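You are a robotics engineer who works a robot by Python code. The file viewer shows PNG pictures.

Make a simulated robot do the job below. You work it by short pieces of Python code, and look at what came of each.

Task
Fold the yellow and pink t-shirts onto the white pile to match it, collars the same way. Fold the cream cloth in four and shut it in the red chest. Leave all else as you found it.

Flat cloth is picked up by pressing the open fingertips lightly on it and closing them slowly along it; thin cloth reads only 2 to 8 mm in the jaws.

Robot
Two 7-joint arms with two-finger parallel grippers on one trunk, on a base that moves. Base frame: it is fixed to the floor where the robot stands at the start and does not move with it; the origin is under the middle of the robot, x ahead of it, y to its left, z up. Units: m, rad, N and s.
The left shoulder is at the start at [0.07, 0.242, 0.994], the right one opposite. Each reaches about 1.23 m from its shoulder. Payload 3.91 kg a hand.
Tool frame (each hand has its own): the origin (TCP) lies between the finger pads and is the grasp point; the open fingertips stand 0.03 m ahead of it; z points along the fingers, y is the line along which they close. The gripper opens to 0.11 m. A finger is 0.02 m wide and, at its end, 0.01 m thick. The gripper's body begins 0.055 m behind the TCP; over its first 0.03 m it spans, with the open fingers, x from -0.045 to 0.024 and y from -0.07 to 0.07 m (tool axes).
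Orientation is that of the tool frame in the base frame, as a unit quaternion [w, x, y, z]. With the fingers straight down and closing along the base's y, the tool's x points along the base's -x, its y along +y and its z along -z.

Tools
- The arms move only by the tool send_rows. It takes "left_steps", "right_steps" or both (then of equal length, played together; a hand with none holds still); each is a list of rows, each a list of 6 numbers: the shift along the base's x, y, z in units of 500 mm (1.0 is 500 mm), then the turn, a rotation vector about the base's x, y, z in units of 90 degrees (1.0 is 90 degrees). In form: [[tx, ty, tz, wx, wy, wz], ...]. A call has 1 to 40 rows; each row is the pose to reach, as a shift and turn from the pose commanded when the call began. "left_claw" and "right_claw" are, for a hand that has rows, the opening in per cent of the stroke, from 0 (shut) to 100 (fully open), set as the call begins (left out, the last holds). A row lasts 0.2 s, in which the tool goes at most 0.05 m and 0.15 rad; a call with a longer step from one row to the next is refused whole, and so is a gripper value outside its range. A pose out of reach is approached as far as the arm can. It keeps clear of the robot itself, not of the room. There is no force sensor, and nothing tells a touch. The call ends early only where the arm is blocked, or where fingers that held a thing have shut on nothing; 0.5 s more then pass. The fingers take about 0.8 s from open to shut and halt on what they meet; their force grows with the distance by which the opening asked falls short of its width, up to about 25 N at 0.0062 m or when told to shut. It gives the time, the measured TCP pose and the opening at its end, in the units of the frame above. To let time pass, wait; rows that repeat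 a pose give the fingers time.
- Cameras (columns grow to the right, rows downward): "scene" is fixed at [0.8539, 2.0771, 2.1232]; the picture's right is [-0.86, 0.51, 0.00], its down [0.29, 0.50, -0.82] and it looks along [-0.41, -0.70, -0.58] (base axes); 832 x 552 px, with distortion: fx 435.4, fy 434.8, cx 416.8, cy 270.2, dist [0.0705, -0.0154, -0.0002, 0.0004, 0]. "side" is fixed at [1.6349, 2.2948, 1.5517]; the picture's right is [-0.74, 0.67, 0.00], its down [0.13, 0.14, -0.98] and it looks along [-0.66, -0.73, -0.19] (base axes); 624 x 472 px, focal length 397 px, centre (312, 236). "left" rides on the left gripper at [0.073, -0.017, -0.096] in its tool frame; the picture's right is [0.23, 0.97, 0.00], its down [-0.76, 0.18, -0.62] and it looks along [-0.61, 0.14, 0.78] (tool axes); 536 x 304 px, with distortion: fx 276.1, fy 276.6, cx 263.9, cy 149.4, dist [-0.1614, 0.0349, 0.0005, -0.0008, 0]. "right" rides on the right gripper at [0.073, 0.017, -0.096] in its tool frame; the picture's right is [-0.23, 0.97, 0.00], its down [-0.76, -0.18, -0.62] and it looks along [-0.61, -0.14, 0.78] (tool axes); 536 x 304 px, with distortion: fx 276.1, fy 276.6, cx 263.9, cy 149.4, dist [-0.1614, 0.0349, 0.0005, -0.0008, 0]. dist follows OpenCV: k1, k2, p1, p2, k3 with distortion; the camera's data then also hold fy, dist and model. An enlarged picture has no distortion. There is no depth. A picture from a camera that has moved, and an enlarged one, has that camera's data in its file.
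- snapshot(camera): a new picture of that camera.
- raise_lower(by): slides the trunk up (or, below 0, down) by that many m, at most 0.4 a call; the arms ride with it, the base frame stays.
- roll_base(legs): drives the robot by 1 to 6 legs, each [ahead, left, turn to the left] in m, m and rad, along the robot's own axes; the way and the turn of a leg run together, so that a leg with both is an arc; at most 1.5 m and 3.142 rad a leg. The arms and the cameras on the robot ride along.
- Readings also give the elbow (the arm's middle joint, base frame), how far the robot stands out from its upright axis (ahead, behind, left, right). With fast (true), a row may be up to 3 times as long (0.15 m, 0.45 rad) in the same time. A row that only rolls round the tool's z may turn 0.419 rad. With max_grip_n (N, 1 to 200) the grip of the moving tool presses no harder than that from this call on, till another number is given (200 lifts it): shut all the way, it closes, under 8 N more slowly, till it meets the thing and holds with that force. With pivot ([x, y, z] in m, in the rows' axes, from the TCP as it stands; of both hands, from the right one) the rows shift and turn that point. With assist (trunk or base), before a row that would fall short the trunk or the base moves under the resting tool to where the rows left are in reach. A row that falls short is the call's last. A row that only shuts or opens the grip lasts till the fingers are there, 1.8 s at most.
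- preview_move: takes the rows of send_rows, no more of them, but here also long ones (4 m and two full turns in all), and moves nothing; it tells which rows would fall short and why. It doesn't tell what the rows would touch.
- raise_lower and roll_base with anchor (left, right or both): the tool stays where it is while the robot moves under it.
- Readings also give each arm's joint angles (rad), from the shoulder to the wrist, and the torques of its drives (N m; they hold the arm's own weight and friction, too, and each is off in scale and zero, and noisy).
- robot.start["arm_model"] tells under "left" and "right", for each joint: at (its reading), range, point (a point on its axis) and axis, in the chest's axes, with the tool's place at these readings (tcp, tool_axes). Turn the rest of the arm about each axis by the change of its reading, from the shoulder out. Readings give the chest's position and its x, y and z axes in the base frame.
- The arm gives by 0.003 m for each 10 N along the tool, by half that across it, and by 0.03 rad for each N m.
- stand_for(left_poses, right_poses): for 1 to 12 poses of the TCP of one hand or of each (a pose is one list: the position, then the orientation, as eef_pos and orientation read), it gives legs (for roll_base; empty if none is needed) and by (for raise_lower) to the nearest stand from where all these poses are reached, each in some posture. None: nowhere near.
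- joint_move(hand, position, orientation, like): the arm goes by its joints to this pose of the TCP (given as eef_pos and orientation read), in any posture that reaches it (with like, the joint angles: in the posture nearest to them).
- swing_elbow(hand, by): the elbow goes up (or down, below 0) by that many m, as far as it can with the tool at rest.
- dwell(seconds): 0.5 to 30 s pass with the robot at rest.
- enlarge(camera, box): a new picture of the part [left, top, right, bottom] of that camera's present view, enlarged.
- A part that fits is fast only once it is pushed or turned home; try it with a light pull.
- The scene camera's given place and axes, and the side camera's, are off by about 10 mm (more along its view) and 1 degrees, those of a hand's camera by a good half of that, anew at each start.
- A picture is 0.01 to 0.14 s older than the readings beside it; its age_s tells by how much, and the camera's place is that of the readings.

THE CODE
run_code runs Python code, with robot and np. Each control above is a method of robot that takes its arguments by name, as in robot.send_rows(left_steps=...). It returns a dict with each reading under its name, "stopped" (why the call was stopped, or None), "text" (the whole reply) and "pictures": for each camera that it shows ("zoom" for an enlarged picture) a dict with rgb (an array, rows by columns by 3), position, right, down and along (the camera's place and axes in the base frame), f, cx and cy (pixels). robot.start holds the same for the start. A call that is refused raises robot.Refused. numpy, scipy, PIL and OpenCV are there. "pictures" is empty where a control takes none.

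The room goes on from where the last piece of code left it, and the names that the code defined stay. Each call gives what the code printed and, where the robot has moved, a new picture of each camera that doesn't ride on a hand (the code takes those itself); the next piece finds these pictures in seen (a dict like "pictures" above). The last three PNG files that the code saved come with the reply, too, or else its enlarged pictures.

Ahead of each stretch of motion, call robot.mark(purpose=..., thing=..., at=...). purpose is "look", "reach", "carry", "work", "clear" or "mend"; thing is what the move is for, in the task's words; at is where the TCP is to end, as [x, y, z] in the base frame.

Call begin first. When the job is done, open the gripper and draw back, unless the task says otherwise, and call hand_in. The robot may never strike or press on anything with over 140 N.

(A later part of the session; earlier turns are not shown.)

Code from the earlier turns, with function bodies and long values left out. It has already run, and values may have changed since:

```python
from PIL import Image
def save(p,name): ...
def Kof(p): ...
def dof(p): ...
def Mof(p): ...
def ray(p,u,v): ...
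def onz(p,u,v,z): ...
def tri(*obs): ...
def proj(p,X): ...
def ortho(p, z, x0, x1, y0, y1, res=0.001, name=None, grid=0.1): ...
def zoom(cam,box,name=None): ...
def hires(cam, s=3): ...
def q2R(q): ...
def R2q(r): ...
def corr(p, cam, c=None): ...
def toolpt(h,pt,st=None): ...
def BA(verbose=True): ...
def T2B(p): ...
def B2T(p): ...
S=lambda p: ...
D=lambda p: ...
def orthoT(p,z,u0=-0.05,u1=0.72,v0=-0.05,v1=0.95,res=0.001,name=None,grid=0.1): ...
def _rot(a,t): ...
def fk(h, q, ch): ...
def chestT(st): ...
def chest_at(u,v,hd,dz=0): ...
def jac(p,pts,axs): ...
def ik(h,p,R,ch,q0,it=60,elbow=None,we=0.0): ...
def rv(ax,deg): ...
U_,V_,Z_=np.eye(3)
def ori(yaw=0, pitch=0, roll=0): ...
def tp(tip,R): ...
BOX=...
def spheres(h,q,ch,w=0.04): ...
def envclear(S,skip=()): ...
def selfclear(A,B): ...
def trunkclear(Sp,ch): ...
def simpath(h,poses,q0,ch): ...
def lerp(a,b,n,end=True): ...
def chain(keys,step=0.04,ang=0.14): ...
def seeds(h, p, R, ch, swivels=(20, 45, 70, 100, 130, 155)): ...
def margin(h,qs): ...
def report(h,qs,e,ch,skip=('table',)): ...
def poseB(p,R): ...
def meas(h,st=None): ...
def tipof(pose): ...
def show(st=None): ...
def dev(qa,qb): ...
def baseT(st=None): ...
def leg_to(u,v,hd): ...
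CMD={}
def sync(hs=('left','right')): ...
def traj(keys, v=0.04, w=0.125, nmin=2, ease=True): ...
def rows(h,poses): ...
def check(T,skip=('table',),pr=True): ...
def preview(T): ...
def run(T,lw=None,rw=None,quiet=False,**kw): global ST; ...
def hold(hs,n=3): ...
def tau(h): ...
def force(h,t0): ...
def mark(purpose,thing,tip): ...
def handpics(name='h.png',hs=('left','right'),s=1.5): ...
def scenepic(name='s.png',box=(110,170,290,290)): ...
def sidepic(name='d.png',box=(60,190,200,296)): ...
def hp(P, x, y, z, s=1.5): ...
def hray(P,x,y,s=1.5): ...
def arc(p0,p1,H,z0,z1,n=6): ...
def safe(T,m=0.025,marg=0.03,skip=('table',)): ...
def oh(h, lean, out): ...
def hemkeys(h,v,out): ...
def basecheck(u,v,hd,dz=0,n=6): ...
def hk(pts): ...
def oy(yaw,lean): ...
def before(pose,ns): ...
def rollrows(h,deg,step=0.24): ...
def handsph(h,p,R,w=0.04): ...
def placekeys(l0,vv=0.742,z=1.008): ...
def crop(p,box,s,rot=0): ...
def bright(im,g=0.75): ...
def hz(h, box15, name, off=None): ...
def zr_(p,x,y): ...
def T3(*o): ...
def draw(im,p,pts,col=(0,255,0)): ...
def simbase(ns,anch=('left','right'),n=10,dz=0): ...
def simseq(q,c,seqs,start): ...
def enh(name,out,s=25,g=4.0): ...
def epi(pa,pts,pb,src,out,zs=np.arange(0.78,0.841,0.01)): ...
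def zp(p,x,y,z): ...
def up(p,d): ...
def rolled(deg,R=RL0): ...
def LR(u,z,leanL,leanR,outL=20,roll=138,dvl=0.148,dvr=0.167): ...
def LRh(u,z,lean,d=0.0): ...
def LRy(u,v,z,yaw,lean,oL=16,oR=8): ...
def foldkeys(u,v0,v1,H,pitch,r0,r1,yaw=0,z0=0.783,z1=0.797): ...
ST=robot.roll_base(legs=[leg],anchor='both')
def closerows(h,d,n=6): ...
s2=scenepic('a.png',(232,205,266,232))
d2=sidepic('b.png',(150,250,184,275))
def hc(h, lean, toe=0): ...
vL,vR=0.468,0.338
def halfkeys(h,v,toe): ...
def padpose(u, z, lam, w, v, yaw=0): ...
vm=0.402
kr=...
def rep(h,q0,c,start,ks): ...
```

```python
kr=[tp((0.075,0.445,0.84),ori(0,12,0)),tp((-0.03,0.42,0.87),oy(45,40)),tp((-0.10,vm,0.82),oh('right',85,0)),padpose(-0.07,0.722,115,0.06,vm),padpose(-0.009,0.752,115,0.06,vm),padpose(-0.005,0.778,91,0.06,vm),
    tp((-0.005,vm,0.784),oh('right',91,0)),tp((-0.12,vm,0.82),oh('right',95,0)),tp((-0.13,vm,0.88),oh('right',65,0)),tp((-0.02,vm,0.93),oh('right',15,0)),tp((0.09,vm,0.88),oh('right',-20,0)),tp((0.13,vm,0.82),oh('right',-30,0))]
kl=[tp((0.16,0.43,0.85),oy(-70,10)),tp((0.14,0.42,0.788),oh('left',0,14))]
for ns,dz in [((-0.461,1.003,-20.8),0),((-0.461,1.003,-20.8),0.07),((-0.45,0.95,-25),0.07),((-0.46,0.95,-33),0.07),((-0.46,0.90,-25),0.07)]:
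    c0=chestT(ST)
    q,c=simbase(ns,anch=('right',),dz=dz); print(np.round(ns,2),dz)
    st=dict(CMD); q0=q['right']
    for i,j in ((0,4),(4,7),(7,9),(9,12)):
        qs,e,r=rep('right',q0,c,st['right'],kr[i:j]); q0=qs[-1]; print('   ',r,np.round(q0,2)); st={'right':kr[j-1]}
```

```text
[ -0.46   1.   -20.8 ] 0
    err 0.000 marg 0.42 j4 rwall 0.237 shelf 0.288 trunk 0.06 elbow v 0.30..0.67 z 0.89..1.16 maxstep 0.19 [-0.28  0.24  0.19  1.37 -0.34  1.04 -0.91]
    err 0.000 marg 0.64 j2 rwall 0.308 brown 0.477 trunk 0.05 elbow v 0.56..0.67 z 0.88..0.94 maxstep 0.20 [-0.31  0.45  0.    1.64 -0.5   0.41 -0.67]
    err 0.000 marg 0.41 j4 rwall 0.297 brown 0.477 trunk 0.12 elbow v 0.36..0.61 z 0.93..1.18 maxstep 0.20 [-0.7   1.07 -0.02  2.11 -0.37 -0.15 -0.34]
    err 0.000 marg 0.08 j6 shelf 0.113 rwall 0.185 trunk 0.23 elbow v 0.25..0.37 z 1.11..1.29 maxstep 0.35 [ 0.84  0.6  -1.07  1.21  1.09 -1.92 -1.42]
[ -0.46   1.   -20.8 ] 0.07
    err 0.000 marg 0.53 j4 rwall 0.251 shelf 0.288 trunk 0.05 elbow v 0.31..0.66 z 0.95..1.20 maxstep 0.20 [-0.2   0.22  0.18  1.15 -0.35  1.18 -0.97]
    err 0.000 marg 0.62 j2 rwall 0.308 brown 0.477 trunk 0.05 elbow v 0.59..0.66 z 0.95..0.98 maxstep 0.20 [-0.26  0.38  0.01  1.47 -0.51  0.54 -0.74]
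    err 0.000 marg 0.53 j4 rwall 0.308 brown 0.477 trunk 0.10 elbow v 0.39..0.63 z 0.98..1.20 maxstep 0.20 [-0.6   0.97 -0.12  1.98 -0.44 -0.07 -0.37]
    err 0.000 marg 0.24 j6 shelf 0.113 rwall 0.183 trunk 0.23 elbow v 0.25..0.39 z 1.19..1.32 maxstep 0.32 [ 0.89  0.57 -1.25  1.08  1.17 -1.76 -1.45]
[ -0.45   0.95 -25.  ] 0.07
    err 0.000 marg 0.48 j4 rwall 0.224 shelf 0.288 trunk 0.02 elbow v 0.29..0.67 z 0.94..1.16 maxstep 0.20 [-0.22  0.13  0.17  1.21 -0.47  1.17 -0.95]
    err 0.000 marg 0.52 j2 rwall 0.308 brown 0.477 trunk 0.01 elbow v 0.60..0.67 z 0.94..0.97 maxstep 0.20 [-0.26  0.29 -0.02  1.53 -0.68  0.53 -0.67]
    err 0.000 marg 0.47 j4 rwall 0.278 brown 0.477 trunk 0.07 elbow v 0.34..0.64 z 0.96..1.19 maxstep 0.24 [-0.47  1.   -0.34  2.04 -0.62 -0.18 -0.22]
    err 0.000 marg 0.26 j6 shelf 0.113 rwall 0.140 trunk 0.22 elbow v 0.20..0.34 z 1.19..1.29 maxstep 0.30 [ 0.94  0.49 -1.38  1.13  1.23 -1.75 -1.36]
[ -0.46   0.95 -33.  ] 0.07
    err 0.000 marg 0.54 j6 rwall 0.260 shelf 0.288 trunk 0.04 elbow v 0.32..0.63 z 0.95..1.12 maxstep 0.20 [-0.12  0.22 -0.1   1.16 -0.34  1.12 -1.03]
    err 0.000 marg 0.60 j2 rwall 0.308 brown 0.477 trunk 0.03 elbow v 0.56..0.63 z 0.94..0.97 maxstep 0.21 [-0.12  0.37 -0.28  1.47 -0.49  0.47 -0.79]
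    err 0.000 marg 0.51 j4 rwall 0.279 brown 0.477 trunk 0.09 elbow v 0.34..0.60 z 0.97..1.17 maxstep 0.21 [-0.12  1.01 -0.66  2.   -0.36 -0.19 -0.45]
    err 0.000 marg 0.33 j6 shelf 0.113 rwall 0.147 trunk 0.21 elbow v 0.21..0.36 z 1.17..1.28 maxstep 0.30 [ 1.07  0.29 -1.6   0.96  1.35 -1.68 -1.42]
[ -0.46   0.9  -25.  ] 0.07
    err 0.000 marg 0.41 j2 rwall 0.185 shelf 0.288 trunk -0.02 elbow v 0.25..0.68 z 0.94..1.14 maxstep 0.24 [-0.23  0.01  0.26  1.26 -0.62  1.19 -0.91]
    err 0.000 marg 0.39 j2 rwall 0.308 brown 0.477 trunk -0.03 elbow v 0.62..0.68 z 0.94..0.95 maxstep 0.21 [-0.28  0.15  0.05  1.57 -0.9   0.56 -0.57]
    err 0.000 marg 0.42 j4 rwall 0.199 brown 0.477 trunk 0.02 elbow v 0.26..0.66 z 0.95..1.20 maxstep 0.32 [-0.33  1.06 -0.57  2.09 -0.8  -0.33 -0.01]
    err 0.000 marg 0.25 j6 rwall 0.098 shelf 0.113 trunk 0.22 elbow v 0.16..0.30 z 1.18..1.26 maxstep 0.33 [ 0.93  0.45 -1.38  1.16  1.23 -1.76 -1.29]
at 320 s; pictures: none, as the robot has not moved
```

```python
def score(h,qs,e,c):
    Ss=[spheres(h,x,c) for x in qs[::2]]
    return min(min(min(envclear(s,skip=('table',)).values()) for s in Ss)-0.02, min(trunkclear(s,c) for s in Ss)-0.03, margin(h,qs)[0]*0.3, 0.1-20*e)
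res=[]
for ns,dz in [(baseT(),0.07),((-0.46,0.95,-33),0.07),((-0.48,0.90,-38),0.07)]:
    q,c=simbase(ns,anch=('right',),dz=dz)
    for yw in (0,45,90):
      for az in (-35,0,35):
        for ln in (25,55):
            ks=[kr[0],tp((-0.03,0.42,0.87),rv(Z_,az)@oy(yw-az,ln)),tp((-0.10,vm,0.82),rv(Z_,az*0.6)@oh('right',85,0))]+kr[3:]
            qs,e=simpath('right',chain([CMD['right']]+ks,step=0.05,ang=0.2),q['right'],c)
            res.append((score('right',qs,e,c),np.round(ns,2),yw,az,ln,report('right',qs,e,c)))
res.sort(key=lambda r:-r[0])
for r in res[:12]: print('%.3f'%r[0],*r[1:])
print([ ('%.3f'%r[0],)+r[2:] for r in res if r[1][1]<0.85][:3])
```

```text
0.095 [ -0.46   0.95 -33.  ] 45 -35 55 err 0.000 marg 0.46 j4 shelf 0.113 rwall 0.124 trunk 0.14 elbow v 0.19..0.42 z 1.03..1.36
0.095 [ -0.46   0.95 -33.  ] 0 -35 55 err 0.000 marg 0.46 j4 shelf 0.113 rwall 0.126 trunk 0.14 elbow v 0.19..0.43 z 1.03..1.35
0.093 [ -0.46   0.95 -33.  ] 45 -35 25 err 0.000 marg 0.45 j5 shelf 0.113 rwall 0.126 trunk 0.14 elbow v 0.19..0.42 z 1.03..1.35
0.093 [ -0.46   0.95 -33.  ] 0 -35 25 err 0.000 marg 0.46 j4 shelf 0.113 rwall 0.125 trunk 0.14 elbow v 0.19..0.42 z 1.03..1.36
0.093 [ -0.46   0.95 -33.  ] 90 -35 55 err 0.000 marg 0.46 j4 shelf 0.113 rwall 0.122 trunk 0.14 elbow v 0.19..0.42 z 1.03..1.38
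0.073 [ -0.48   0.9  -38.  ] 45 -35 25 err 0.000 marg 0.46 j4 rwall 0.091 shelf 0.113 trunk 0.11 elbow v 0.15..0.41 z 1.01..1.35
0.072 [ -0.48   0.9  -38.  ] 0 -35 25 err 0.000 marg 0.46 j4 rwall 0.088 shelf 0.113 trunk 0.11 elbow v 0.15..0.41 z 1.01..1.37
0.070 [ -0.48   0.9  -38.  ] 0 -35 55 err 0.000 marg 0.46 j4 rwall 0.090 shelf 0.113 trunk 0.11 elbow v 0.15..0.41 z 1.01..1.36
0.068 [ -0.48   0.9  -38.  ] 90 -35 55 err 0.000 marg 0.45 j2 rwall 0.085 shelf 0.113 trunk 0.11 elbow v 0.15..0.41 z 1.01..1.40
0.067 [ -0.48   0.9  -38.  ] 45 -35 55 err 0.000 marg 0.46 j4 rwall 0.087 shelf 0.113 trunk 0.11 elbow v 0.15..0.41 z 1.01..1.38
0.033 [ -0.46   0.95 -33.  ] 90 0 25 err 0.000 marg 0.27 j6 shelf 0.113 rwall 0.164 trunk 0.06 elbow v 0.23..0.59 z 0.95..1.24
0.017 [ -0.47   0.82 -36.14] 90 -35 25 err 0.000 marg 0.35 j6 rwall 0.036 shelf 0.113 trunk 0.10 elbow v 0.10..0.35 z 1.00..1.25
[('0.017', 90, -35, 25, 'err 0.000 marg 0.35 j6 rwall 0.036 shelf 0.113 trunk 0.10 elbow v 0.10..0.35 z 1.00..1.25'), ('0.012', 45, -35, 25, 'err 0.000 marg 0.35 j4 rwall 0.031 shelf 0.113 trunk 0.10 elbow v 0.09..0.35 z 1.00..1.27'), ('0.011', 0, -35, 55, 'err 0.000 marg 0.35 j4 rwall 0.031 shelf 0.113 trunk 0.10 elbow v 0.09..0.35 z 1.00..1.27')]
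at 320 s; pictures: none, as the robot has not moved
```

```python
def azp(tip,az,lam): return tp(tip,rv(Z_,az)@oh('right',lam,0))
ks1=[kr[0],tp((-0.03,0.42,0.87),rv(Z_,-35)@oy(80,45)),azp((-0.10,vm,0.82),-21,85)]+kr[3:7]
ks2=kr[7:]
ks3=[tp((0.17,vm,0.87),oh('right',-25,0)),tp((0.05,vm,0.92),oh('right',15,0)),azp((-0.05,vm,0.87),-15,55),azp((-0.06,vm,0.81),-8,88),padpose(-0.005,0.778,91,0.06,vm)]
ks4=[azp((0.0,0.45,0.95),0,95),azp((0.15,0.68,1.02),0,100),azp((0.32,0.7425,1.02),0,102),azp((0.56,0.7425,1.015),0,100),azp((0.47,0.7425,0.875),0,85),azp((0.33,0.7425,0.89),0,85)]
BOX['pile']=([0.39,0.655,0.78],[0.62,0.83,0.80])
for ns,dz in [((-0.46,0.95,-33),0),((-0.46,0.98,-27),0),((-0.46,0.98,-27),0.04),((-0.46,1.0,-22),0)]:
    q,c=simbase(ns,anch=('right',),dz=dz); print(ns,dz); q0=q['right']; s=CMD['right']
    for ks in (ks1,ks2,ks3,ks4):
        qs,e,r=rep('right',q0,c,s,ks); q0=qs[-1]; s=ks[-1]; print('   ',r,np.round(q0,2))
    qs,e,r=rep('left',q['left'],c,fk('left',q['left'],c)[:2],kl); print('  L',r,np.round(B2T(T2B(fk('left',q['left'],c)[0])),2))
BOX['pile']=([0.39,0.655,0.78],[0.62,0.83,0.855])
```

```text
(-0.46, 0.95, -33) 0
    err 0.000 marg 0.39 j4 rwall 0.246 shelf 0.288 trunk 0.15 elbow v 0.31..0.40 z 0.97..1.06 maxstep 0.29 [ 0.23  0.83 -1.03  1.64 -2.03 -0.53  1.2 ]
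    err 0.000 marg 0.35 j4 shelf 0.113 rwall 0.123 trunk 0.22 elbow v 0.19..0.34 z 1.03..1.29 maxstep 0.51 [ 1.23  0.34 -1.78  1.11  1.54 -1.65 -1.34]
    err 0.000 marg 0.36 j6 shelf 0.078 rwall 0.129 trunk 0.23 elbow v 0.19..0.32 z 1.08..1.28 maxstep 0.29 [ 0.43  0.91 -1.31  1.7  -1.78 -0.65  1.07]
    err 0.000 marg 0.25 j2 shelf 0.022 pile 0.029 trunk 0.09 elbow v 0.27..0.58 z 0.97..1.11 maxstep 0.18 [ 0.6   0.2  -1.28  1.49 -0.87 -0.6  -0.02]
  L err 0.000 marg 0.60 j2 shelf 0.061 pile 0.103 trunk 0.21 elbow v 0.91..1.01 z 1.16..1.20 maxstep 0.12 [0.35 0.54 0.83]
(-0.46, 0.98, -27) 0
    err 0.000 marg 0.37 j4 rwall 0.248 shelf 0.288 trunk 0.18 elbow v 0.31..0.40 z 0.98..1.09 maxstep 0.29 [ 0.1   0.9  -0.89  1.64 -2.06 -0.57  1.26]
    err 0.000 marg 0.26 j6 shelf 0.113 rwall 0.152 trunk 0.24 elbow v 0.22..0.35 z 1.05..1.27 maxstep 0.48 [ 1.1   0.51 -1.53  1.16  1.38 -1.75 -1.36]
    err 0.000 marg 0.26 j6 shelf 0.078 rwall 0.159 trunk 0.24 elbow v 0.22..0.33 z 1.08..1.24 maxstep 0.31 [ 0.19  0.97 -1.02  1.7  -1.9  -0.62  1.16]
    err 0.000 marg 0.37 j2 shelf 0.022 pile 0.029 trunk 0.09 elbow v 0.30..0.60 z 0.95..1.11 maxstep 0.15 [ 0.48  0.28 -1.07  1.55 -0.86 -0.53 -0.13]
  L err 0.000 marg 0.41 j2 shelf 0.034 pile 0.043 trunk 0.18 elbow v 0.91..1.10 z 1.15..1.20 maxstep 0.13 [0.39 0.66 0.83]
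(-0.46, 0.98, -27) 0.04
    err 0.000 marg 0.44 j4 rwall 0.259 shelf 0.288 trunk 0.17 elbow v 0.32..0.41 z 1.02..1.11 maxstep 0.29 [ 0.13  0.86 -0.94  1.55 -2.12 -0.62  1.32]
    err 0.000 marg 0.35 j6 shelf 0.113 rwall 0.151 trunk 0.23 elbow v 0.21..0.36 z 1.08..1.31 maxstep 0.50 [ 1.12  0.47 -1.64  1.08  1.43 -1.66 -1.38]
    err 0.000 marg 0.35 j6 shelf 0.078 rwall 0.158 trunk 0.24 elbow v 0.22..0.34 z 1.12..1.29 maxstep 0.30 [ 0.26  0.94 -1.15  1.6  -1.91 -0.7   1.2 ]
    err 0.000 marg 0.36 j2 shelf 0.022 pile 0.029 trunk 0.09 elbow v 0.30..0.60 z 0.98..1.15 maxstep 0.17 [ 0.46  0.26 -1.07  1.47 -0.99 -0.49 -0.  ]
  L err 0.000 marg 0.39 j2 shelf 0.006 pile 0.083 trunk 0.17 elbow v 0.91..1.10 z 1.18..1.22 maxstep 0.13 [0.39 0.66 0.87]
(-0.46, 1.0, -22) 0
    err 0.000 marg 0.36 j4 rwall 0.245 shelf 0.288 trunk 0.20 elbow v 0.31..0.39 z 1.00..1.12 maxstep 0.27 [-0.02  0.95 -0.77  1.64 -2.05 -0.61  1.29]
    err 0.000 marg 0.16 j6 shelf 0.113 rwall 0.174 trunk 0.24 elbow v 0.24..0.35 z 1.07..1.30 maxstep 0.51 [ 0.94  0.61 -1.26  1.2   1.22 -1.85 -1.39]
    err 0.000 marg 0.16 j6 shelf 0.078 rwall 0.184 trunk 0.24 elbow v 0.25..0.38 z 1.07..1.22 maxstep 0.40 [-0.07  0.96 -0.68  1.7  -2.06 -0.56  1.28]
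    err 0.000 marg 0.38 j2 shelf 0.022 pile 0.029 trunk 0.06 elbow v 0.35..0.67 z 0.91..1.09 maxstep 0.26 [ 0.35  0.3  -0.84  1.6  -0.81 -0.44 -0.29]
  L err 0.000 marg 0.25 j2 shelf 0.019 pile 0.042 trunk 0.16 elbow v 0.91..1.18 z 1.15..1.20 maxstep 0.13 [0.42 0.75 0.83]
at 320 s; pictures: none, as the robot has not moved
```

```python
pl,Rl=CMD['left']; pr_,Rr_=CMD['right']
K={'left':[(pl+[0.025,0.002,0],Rl),(pl+[0.025,0.002,0.012],Rl),(pl+[0.0,0.002,0.055],Rl)],'right':[(pr_+[0.025,0,0],Rr_),(pr_+[0.025,0,0.012],Rr_),(pr_+[0.005,-0.003,0.062],Rr_)]}
T1=traj({h:K[h][:1] for h in K},v=0.012); 
if safe(T1):
    run(T1,quiet=True)
    T=traj({h:K[h][1:] for h in K},v=0.03)
    if safe(T):
        mark('reach','pink t-shirt',(-0.005,vm,0.80))
        run(T,quiet=True)
        basecheck(-0.46,0.95,-33,n=3)
        ST=robot.roll_base(legs=[leg_to(-0.46,0.95,-33)],anchor='right'); sync(); show(); print(baseT())
        P=handpics('hp.png',['left','right'])
        sc=scenepic('sc.png',(165,195,265,260))
        im=orthoT(sc,0.789,-0.09,0.43,0.25,0.56,0.0006,grid=0.05); Image.fromarray(bright(im)).save('o.png')
```

```text
left 5 rows err 0.000 marg 0.72 j6 shelf 0.059 bottles 0.215 trunk 0.22 elbow v 0.83..0.83 z 1.15..1.15 q [ 1.07  0.36 -1.51  1.15  0.81 -1.26  1.57] handtable 0.048
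right 5 rows err 0.000 marg 0.42 j6 rwall 0.270 shelf 0.272 trunk 0.10 elbow v 0.33..0.34 z 0.93..0.93 q [ 0.43  0.28 -0.86  1.74  0.46 -1.58  0.26] handtable 0.051
arms apart 0.118 at row 4
   dev left [-0.7 -1.   1.4] mm 0.008 rad w 0.018
   dev right [-0.4 -0.5  0.6] mm 0.004 rad w 0.0202
left 5 rows err 0.000 marg 0.64 j6 shelf 0.053 pile 0.219 trunk 0.22 elbow v 0.83..0.84 z 1.16..1.17 q [ 1.11  0.4  -1.49  1.29  0.82 -1.36  1.62] handtable 0.057
right 5 rows err 0.000 marg 0.31 j6 rwall 0.259 shelf 0.269 trunk 0.10 elbow v 0.32..0.34 z 0.93..0.94 q [ 0.44  0.31 -0.83  1.86  0.49 -1.7   0.29] handtable 0.060
arms apart 0.113 at row 4
   dev left [ 0.9 -0.4 -0.4] mm 0.005 rad w 0.018
   dev right [ 0.2 -0.6  0.4] mm 0.003 rad w 0.0202
  [('left', 'shelf', 0.075), ('right', 'table', 0.124)]
  [('left', 'shelf', 0.053), ('right', 'table', 0.124)]
  [('left', 'shelf', 0.037), ('right', 'table', 0.124)]
t 327.0 stopped None
  left tip [0.3726 0.5354 0.8418] z [ 0.34  0.02 -0.94] w 0.018 elbow [0.22 1.02 1.18] q [1.107, 0.408, -1.489, 1.299, 0.826, -1.358, 1.625]
  right tip [0.0849 0.4454 0.8507] z [ 0.21 -0.   -0.98] w 0.0202 elbow [-0.45  0.39  0.97] q [0.445, 0.476, -0.689, 1.815, 0.614, -1.625, 0.164]
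(np.float64(-0.4589056419917415), np.float64(0.9499711067111279), np.float64(-32.69764939857328))
at 327 s; pictures: scene, side, hp.png, sc.png, o.png
```

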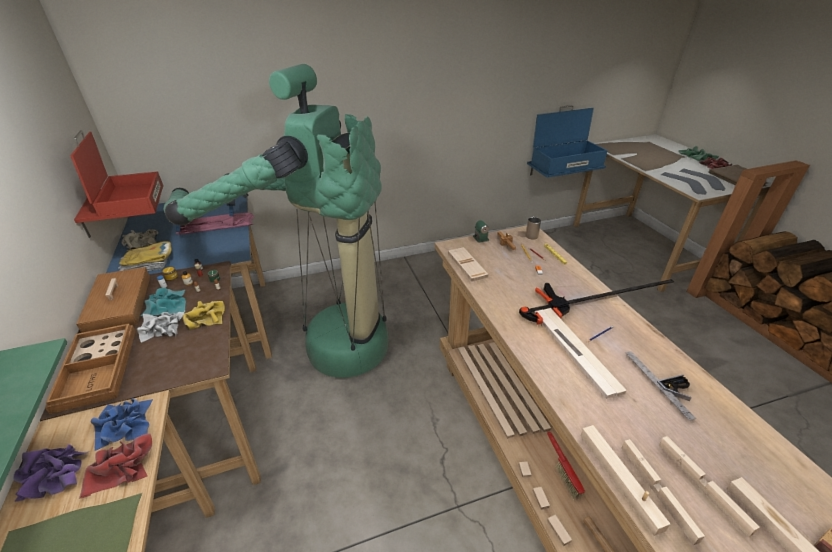

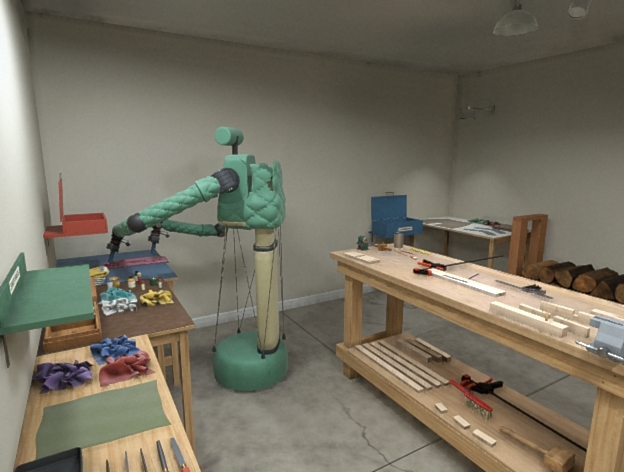

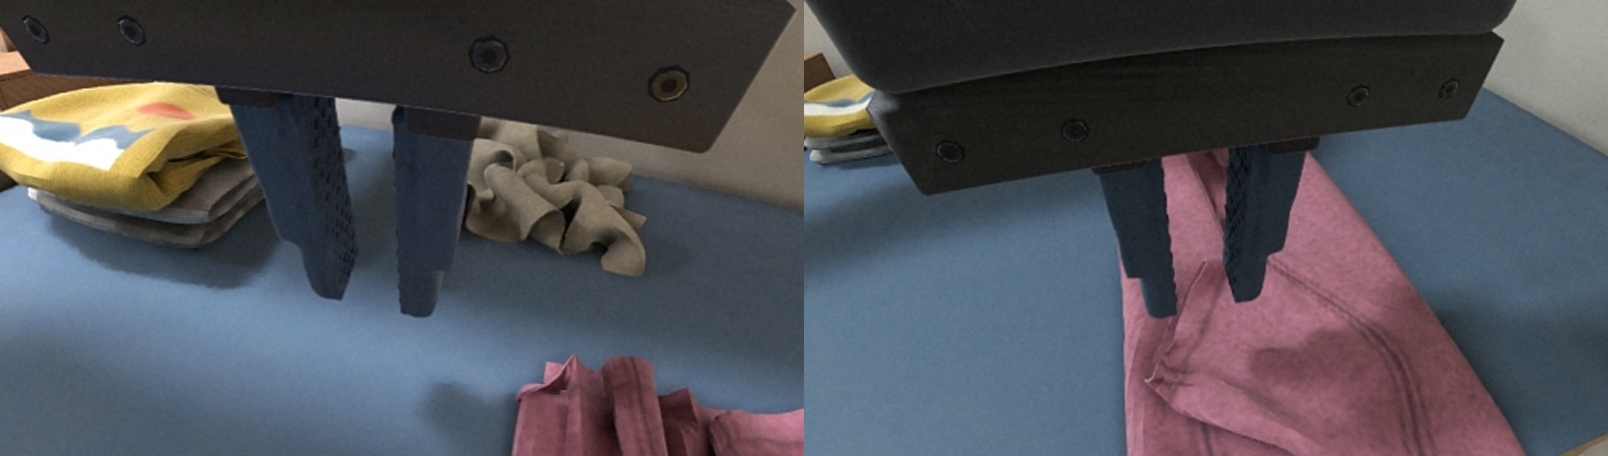

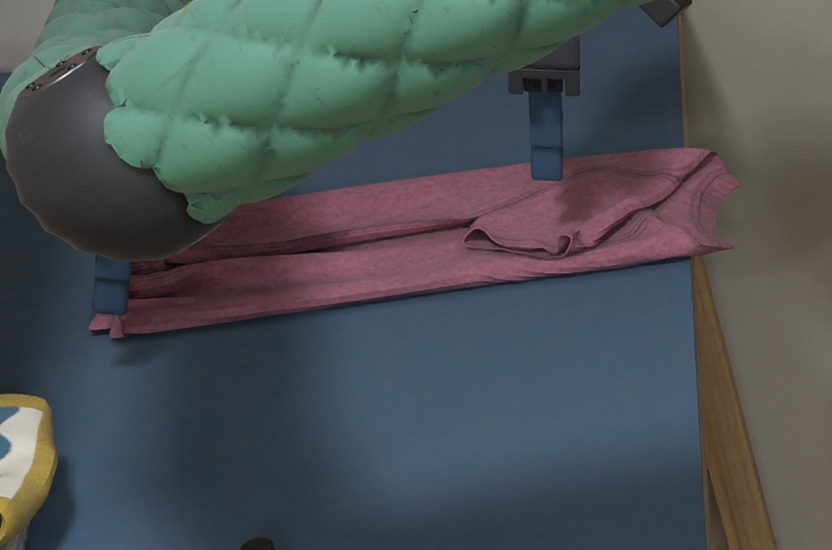

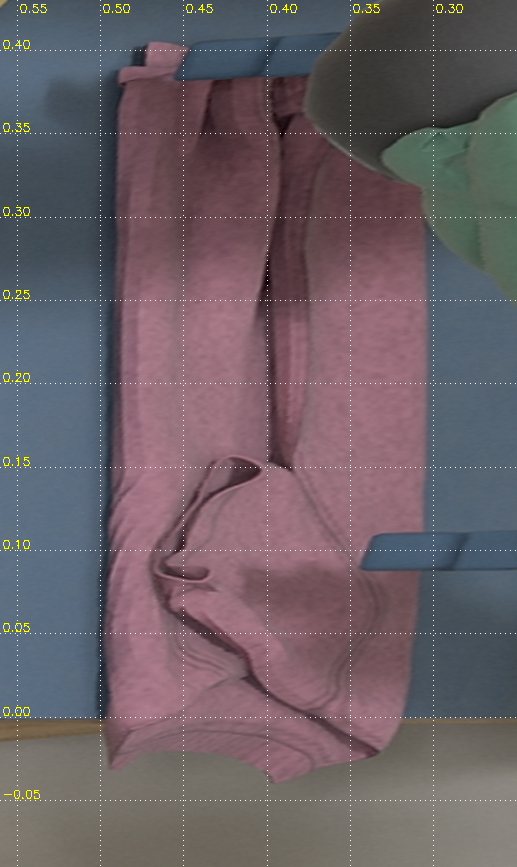

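```python
vm=0.403; wc=0.055
Kr=[tp((-0.03,0.42,0.87),rv(Z_,-35)@oy(80,45)),azp((-0.095,vm,0.825),-21,85),padpose(-0.07,0.747,100,wc,vm,-4),padpose(-0.045,0.751,100,wc,vm)]
Kl=[tp((0.30,0.50,0.86),oy(-30,17)),tp((0.21,0.44,0.86),oy(-62,8)),tp((0.15,0.41,0.845),rv(V_,-2)@ori(-85,12,0)),tp((0.14,vm,0.83),oh('left',0,14))]
T=traj({'left':Kl,'right':Kr},v=0.04,w=0.13)
if safe(T):
    run(T,rw=wc)
    P=handpics('hp.png',['left','right'])
    sc=scenepic('sc.png',(205,190,295,250))
```

```text
left 21 rows err 0.000 marg 0.63 j6 shelf 0.031 pile 0.099 trunk 0.22 elbow v 0.93..1.01 z 1.18..1.20 q [ 1.14  0.26 -1.63  1.4   1.12 -1.1   0.22] handtable 0.092
right 21 rows err 0.000 marg 0.34 j4 rwall 0.240 shelf 0.284 trunk 0.16 elbow v 0.30..0.38 z 0.97..1.07 q [ 0.2   0.88 -1.11  1.63 -2.12 -0.79  1.27] handtable 0.090
arms apart 0.122 at row 0
t 332.3 stopped None
  left tip [0.1408 0.4044 0.8302] z [-0.   -0.24 -0.97] w 0.018 elbow [0.2  0.95 1.18] q [1.131, 0.272, -1.616, 1.408, 1.114, -1.101, 0.218]
  right tip [-0.0494  0.4047  0.7775] z [ 0.98 -0.    0.17] w 0.0551 elbow [-0.66  0.33  1.04] q [0.22, 0.874, -1.131, 1.632, -2.103, -0.801, 1.248]
   dev left [0.9 1.5 0.2] mm 0.006 rad w 0.018
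   dev right [ 0.4  1.8 -0.6] mm 0.003 rad w 0.0551
at 332 s; pictures: scene, side, hp.png, sc.png
```

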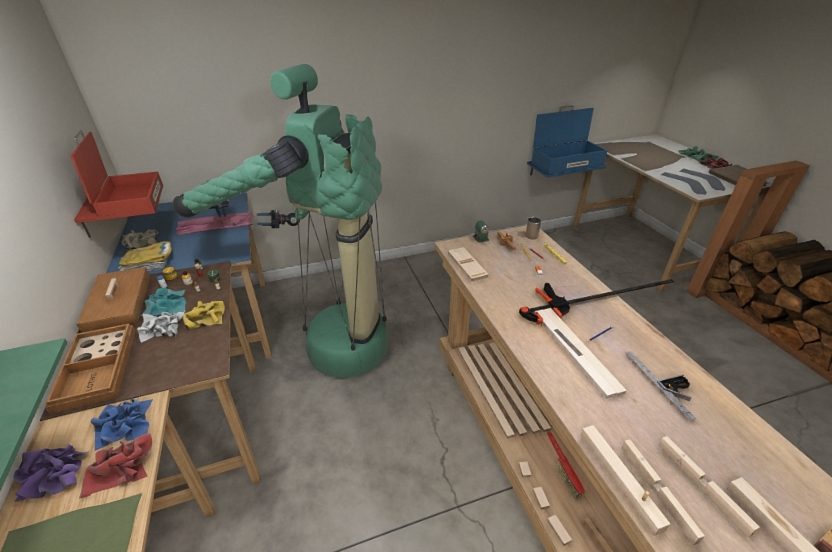

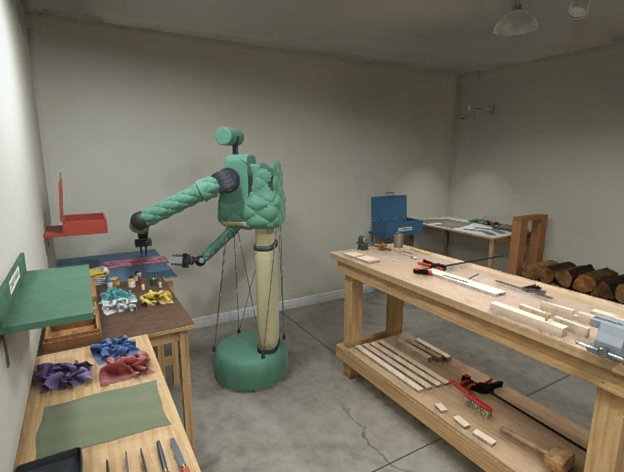

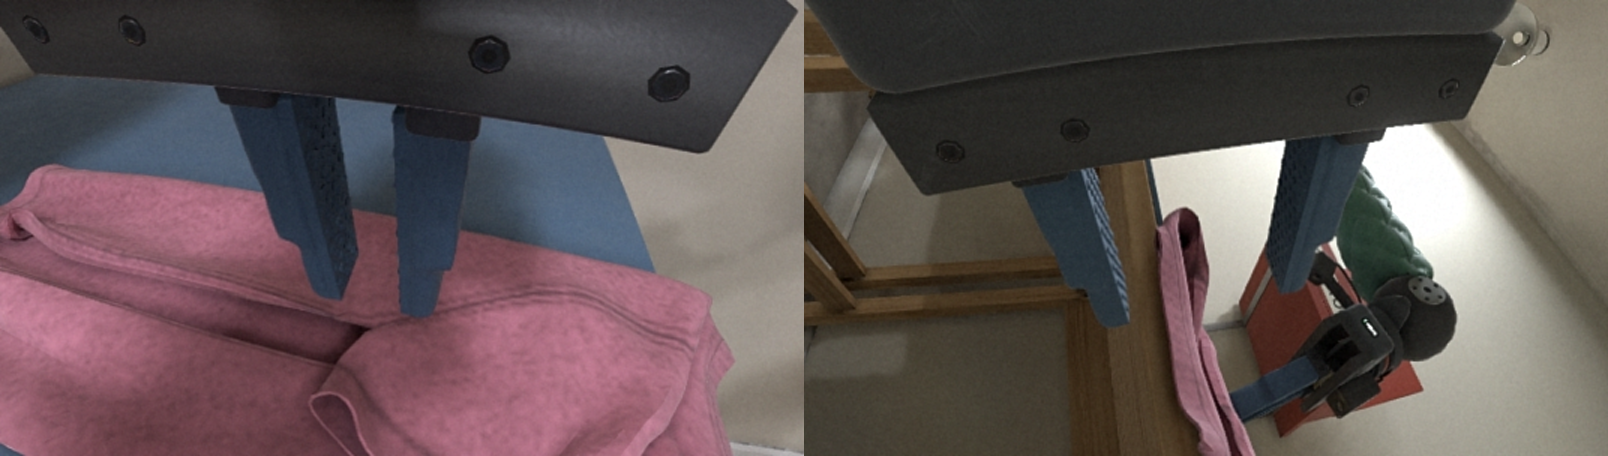

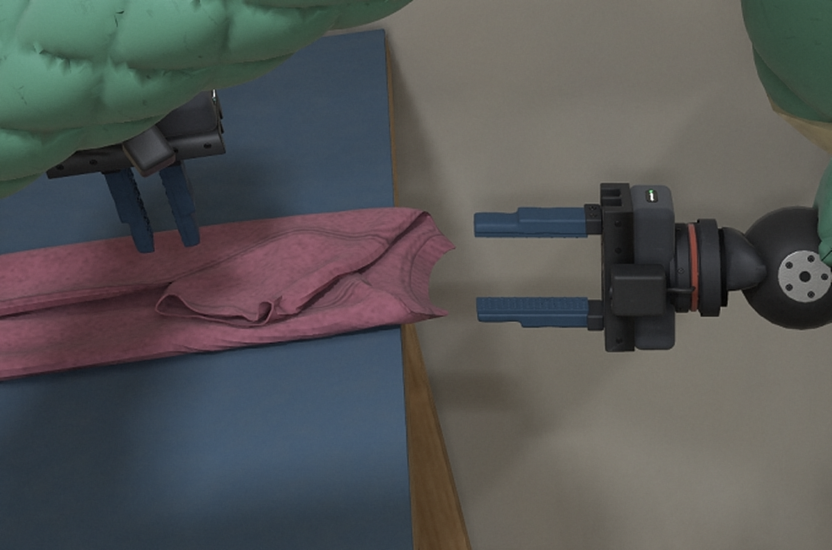

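```python
sync()
pressL=tp((0.135,vm,0.7885),oh('left',0,14))
T=traj({'right':[padpose(-0.007,0.757,100,wc,vm),padpose(-0.006,0.7785,91,wc,vm)],'left':[up(pressL,0.015),pressL]},v=0.02)
t0={h:tau(h) for h in('left','right')}
if safe(T):
    run(T,quiet=True)
    print({h:np.round(force(h,t0[h]),1) for h in t0})
    pl,Rl=CMD['left']
    T=traj({'left':[(pl+[-0.043,0,0],Rl)]},v=0.014)
    if safe(T):
        mark('work','pink t-shirt',(0.092,vm,0.7885))
        run(T)
    P=handpics('hp.png',['left','right'])
    sc=scenepic('sc.png',(215,195,285,242)); sd=sidepic('sd.png',(140,240,200,280))
```

```text
left 6 rows err 0.000 marg 0.65 j2 shelf 0.125 bottles 0.200 trunk 0.21 elbow v 0.93..0.94 z 1.15..1.17 q [ 1.09  0.25 -1.64  1.35  1.09 -1.06  0.2 ] handtable 0.051
right 6 rows err 0.000 marg 0.76 j5 rwall 0.252 brown 0.475 trunk 0.23 elbow v 0.31..0.32 z 1.03..1.05 q [ 0.23  0.88 -1.05  1.74 -1.92 -0.52  1.09] handtable 0.048
arms apart 0.132 at row 5
   dev right [ 0.3 -0.3  0.5] mm 0.004 rad w 0.0551
   dev left [0.2 0.5 0.1] mm 0.006 rad w 0.018
{'left': array([ 0. , -1.2,  0.7]), 'right': array([-4.9,  0.1,  0.5])}
left 6 rows err 0.000 marg 0.63 j2 shelf 0.135 bottles 0.198 trunk 0.21 elbow v 0.93..0.93 z 1.15..1.16 q [ 1.09  0.23 -1.66  1.41  1.05 -1.08  0.29] handtable 0.051
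arms apart 0.091 at row 5
t 335.6 stopped None
  left tip [0.0924 0.4033 0.7885] z [-0.   -0.24 -0.97] w 0.0178 elbow [0.18 0.94 1.15] q [1.084, 0.237, -1.651, 1.412, 1.045, -1.075, 0.281]
  right tip [-0.0062  0.4029  0.8066] z [1.   0.   0.02] w 0.0551 elbow [-0.66  0.32  1.05] q [0.236, 0.885, -1.052, 1.735, -1.922, -0.527, 1.091]
   dev left [ 0.5  0.3 -0. ] mm 0.004 rad w 0.0178
at 336 s; pictures: scene, side, hp.png, sc.png, sd.png
```

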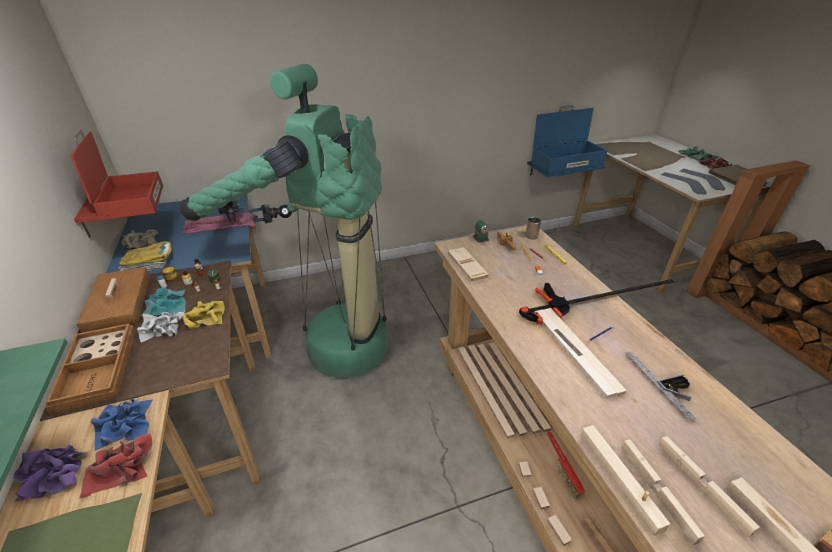

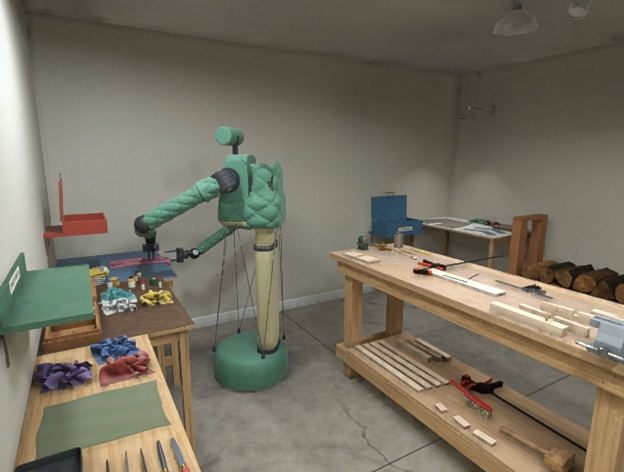

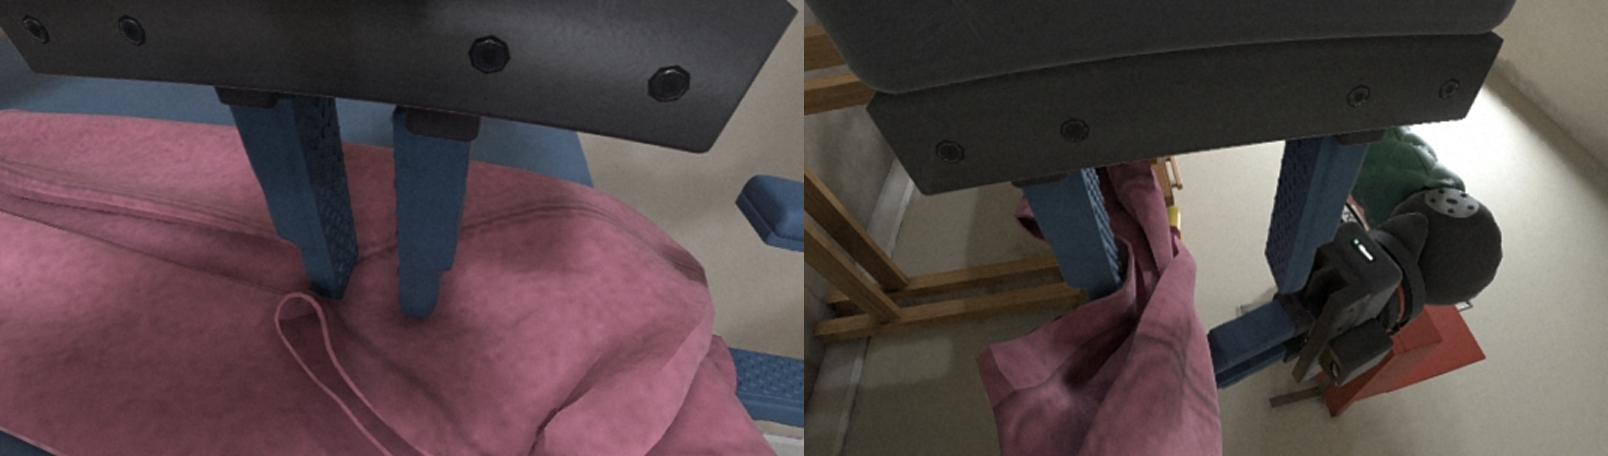

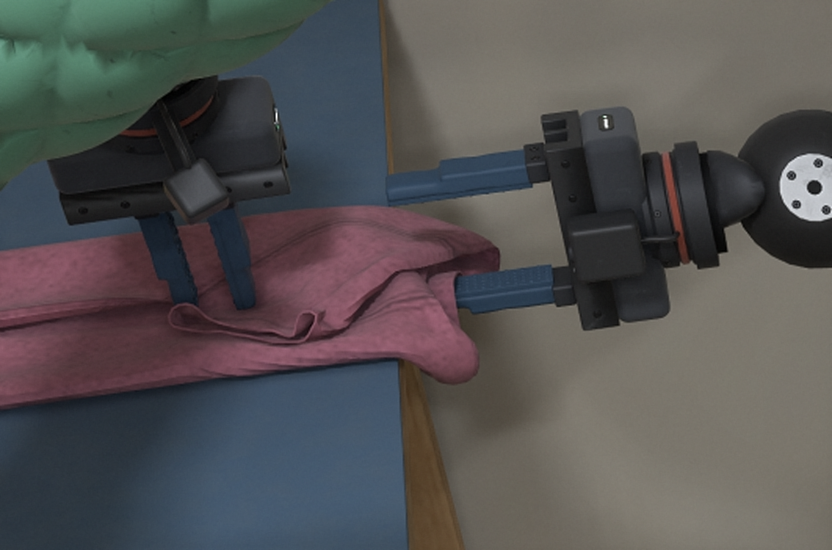

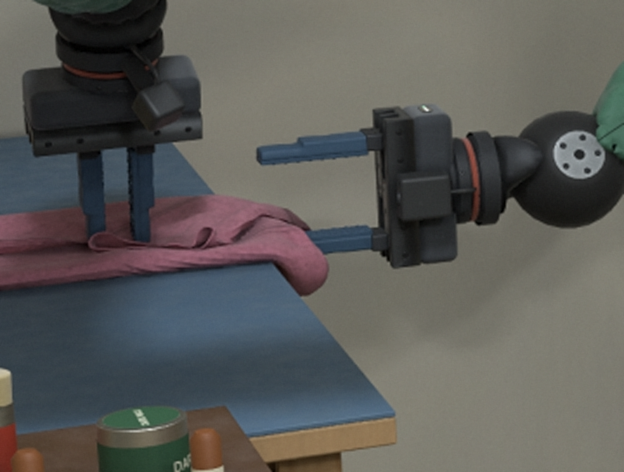

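```python
pR=hz('right',(950,150,1290,456),'a.png')
s2=scenepic('b.png',(238,208,268,232))
pL=hz('left',(520,170,804,456),'c.png')
```

```text
at 336 s; pictures: a.png, b.png, c.png
```

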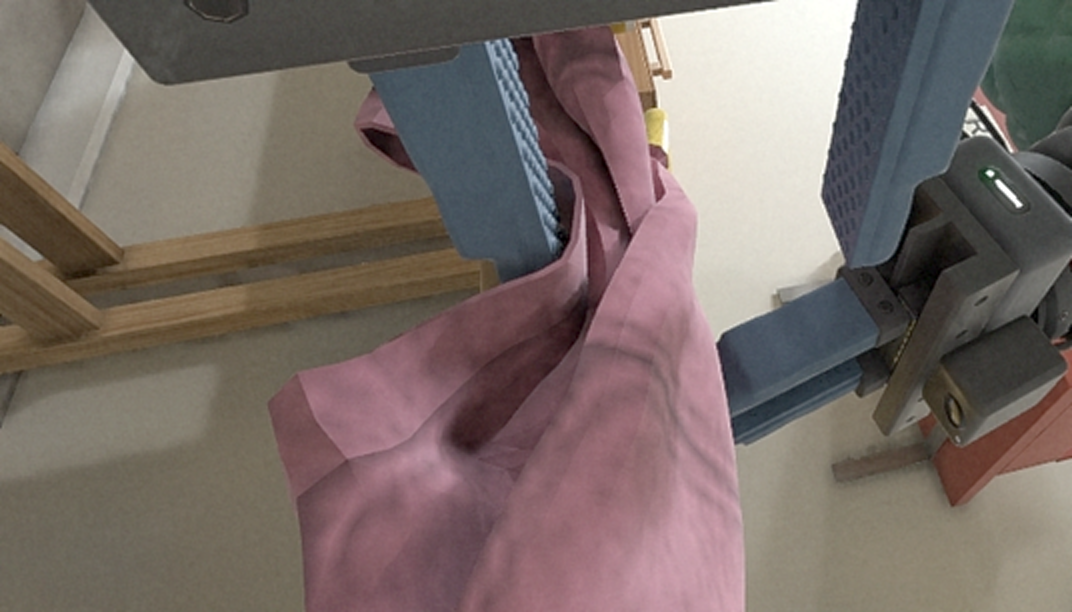

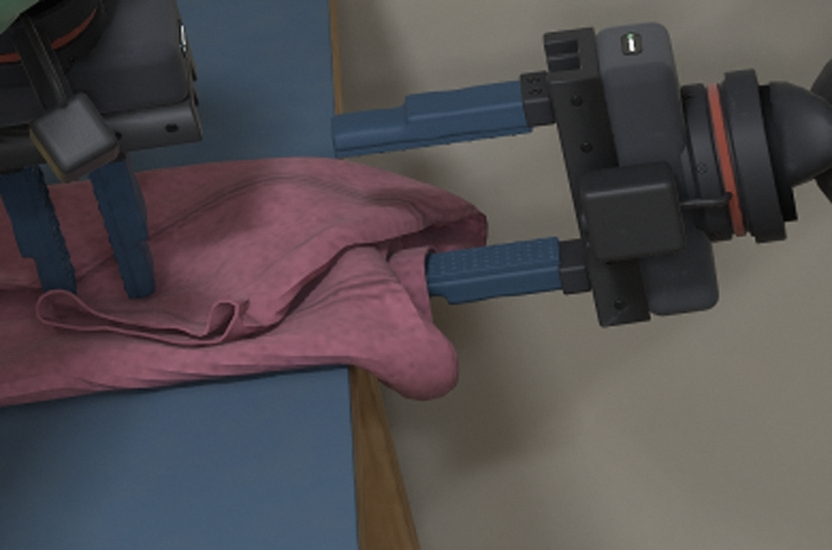

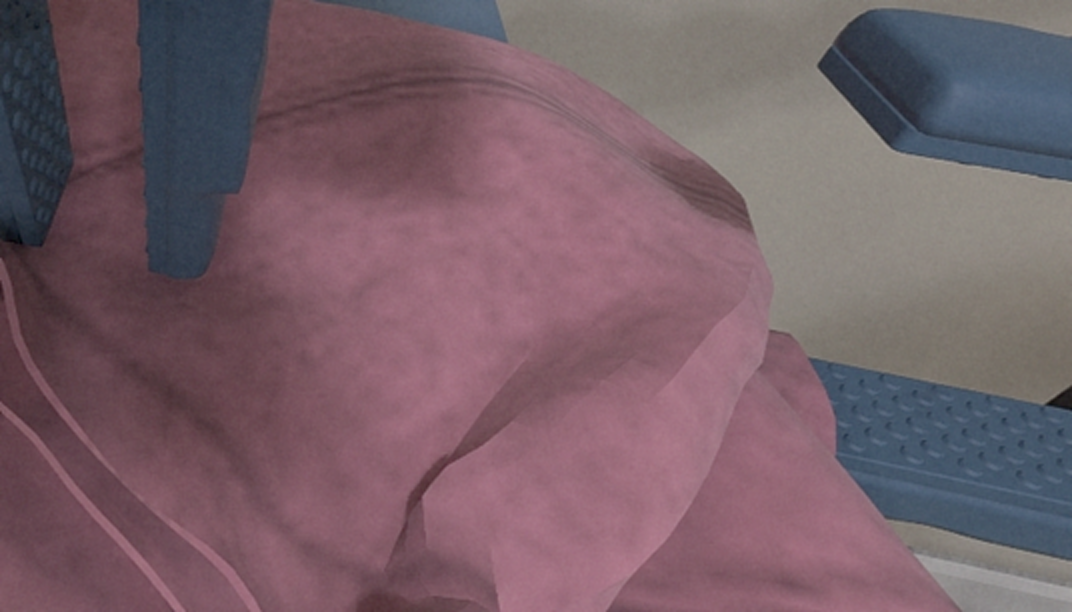

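```python
T=traj({'right':[padpose(-0.008,0.776,112,wc,vm),padpose(-0.0095,0.772,135,wc,vm)]},w=0.14)
if safe(T):
    mark('mend','pink t-shirt',(-0.03,vm,0.79))
    run(T)
    P=handpics('hp.png',['left','right'])
    s2=scenepic('b.png',(232,204,276,240)); sd=sidepic('sd.png',(145,245,195,285))
```

```text
right 8 rows err 0.000 marg 0.49 j5 rwall 0.252 brown 0.470 trunk 0.18 elbow v 0.32..0.38 z 0.97..1.05 q [ 0.29  0.63 -1.13  1.25 -2.37 -1.45  1.47] handtable 0.037
arms apart 0.099 at row 0
t 337.5 stopped None
  left tip [0.0926 0.4034 0.7885] z [-0.   -0.24 -0.97] w 0.0178 elbow [0.18 0.93 1.15] q [1.084, 0.237, -1.651, 1.414, 1.045, -1.077, 0.281]
  right tip [-0.0292  0.4021  0.7922] z [0.71 0.01 0.71] w 0.0551 elbow [-0.56  0.38  0.97] q [0.302, 0.635, -1.147, 1.251, -2.37, -1.457, 1.464]
   dev right [-0.2 -1.2  0.8] mm 0.009 rad w 0.0551
at 338 s; pictures: scene, side, hp.png, b.png, sd.png
```

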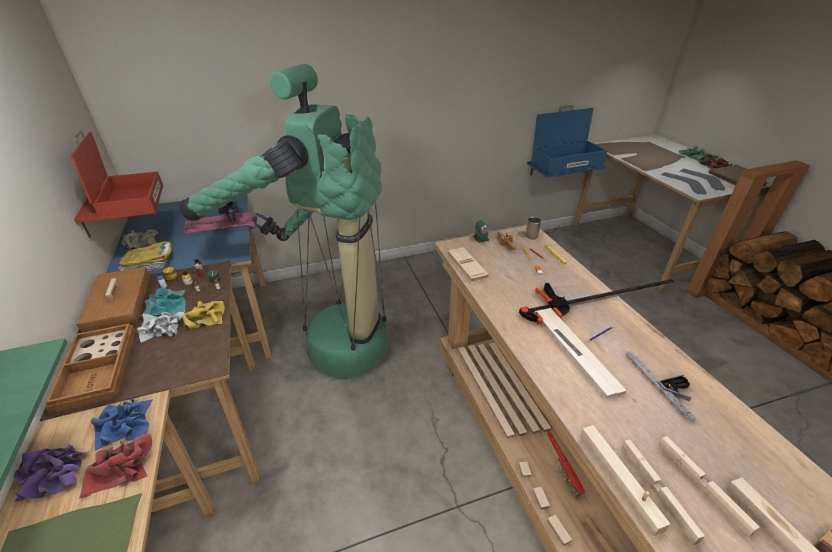

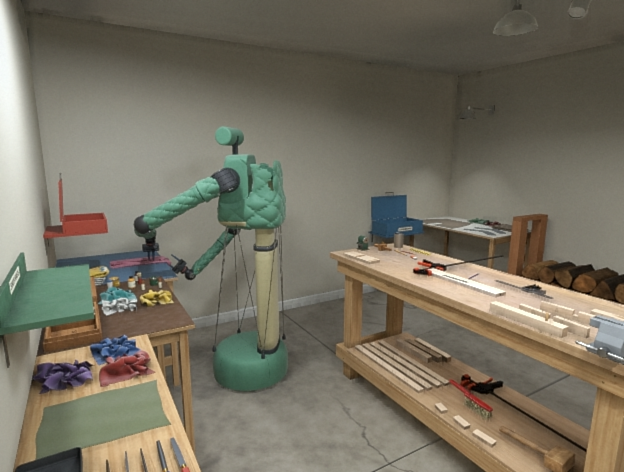

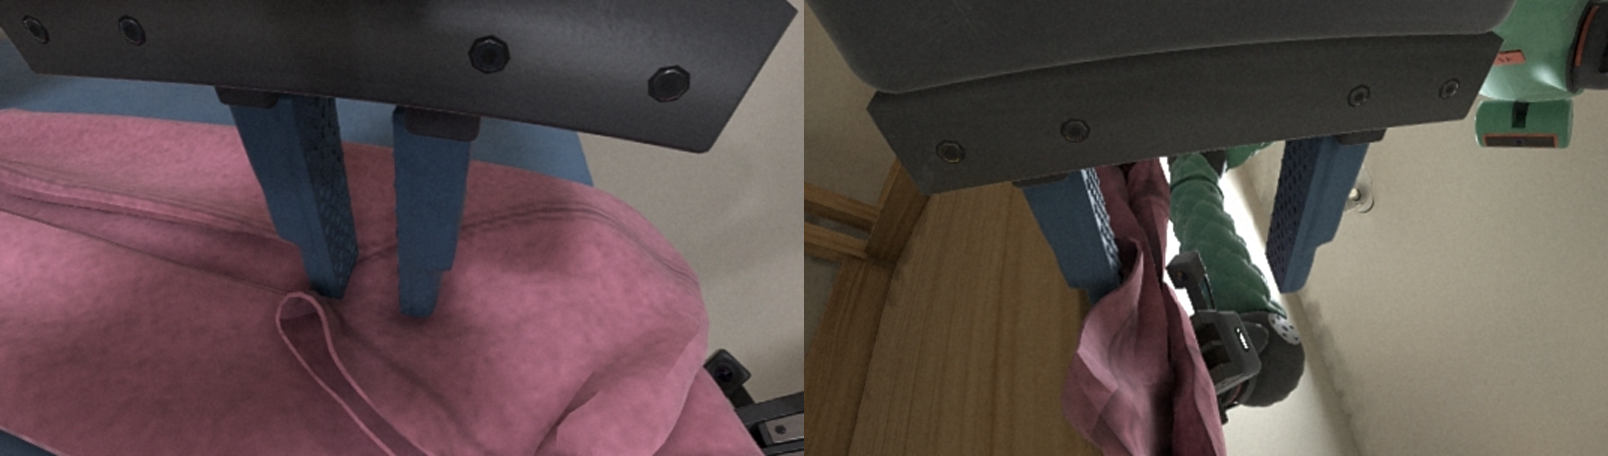

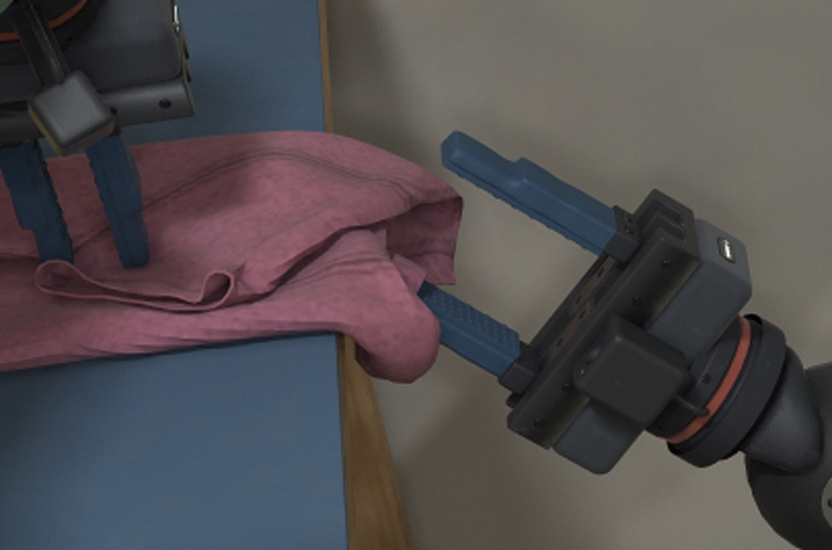

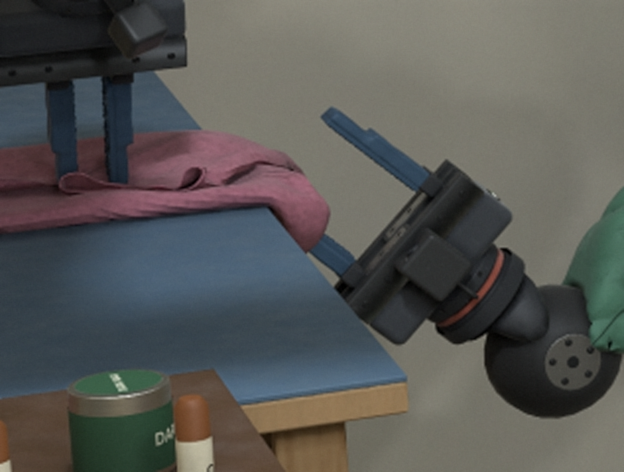

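```python
T=traj({'right':[padpose(-0.012,0.774,115,wc,vm),padpose(-0.016,0.777,95,wc,vm)]},w=0.14)
if safe(T):
    mark('reach','pink t-shirt',(-0.016,vm,0.787))
    run(T,quiet=True)
    sa=scenepic('a.png',(232,204,276,240))
    p,R=CMD['right']
    run({'right':[(p+np.array([0,0,-0.018])*s,R) for s in (0.25,0.5,0.75,0.95,1,1,1,1)]},rw=0)
    P=handpics('hp.png',['left','right'])
    s2=scenepic('b.png',(232,204,276,240))
```

```text
right 7 rows err 0.000 marg 0.52 j5 rwall 0.251 brown 0.471 trunk 0.18 elbow v 0.31..0.37 z 0.98..1.05 q [ 0.24  0.89 -1.09  1.71 -1.99 -0.63  1.16] handtable 0.039
arms apart 0.110 at row 6
   dev right [-0.5 -0.2 -0.1] mm 0.002 rad w 0.0551
t 342.0 stopped None
  left tip [0.0922 0.4033 0.7884] z [-0.   -0.24 -0.97] w 0.0178 elbow [0.18 0.94 1.15] q [1.082, 0.237, -1.651, 1.412, 1.047, -1.075, 0.281]
  right tip [-0.0184  0.4021  0.7865] z [1.   0.   0.09] w 0.0023 elbow [-0.65  0.32  1.04] q [0.251, 0.871, -1.115, 1.665, -2.019, -0.66, 1.185]
   dev right [-0.  -0.9  0.1] mm 0.001 rad w 0.0023
at 342 s; pictures: scene, side, a.png, hp.png, b.png
```

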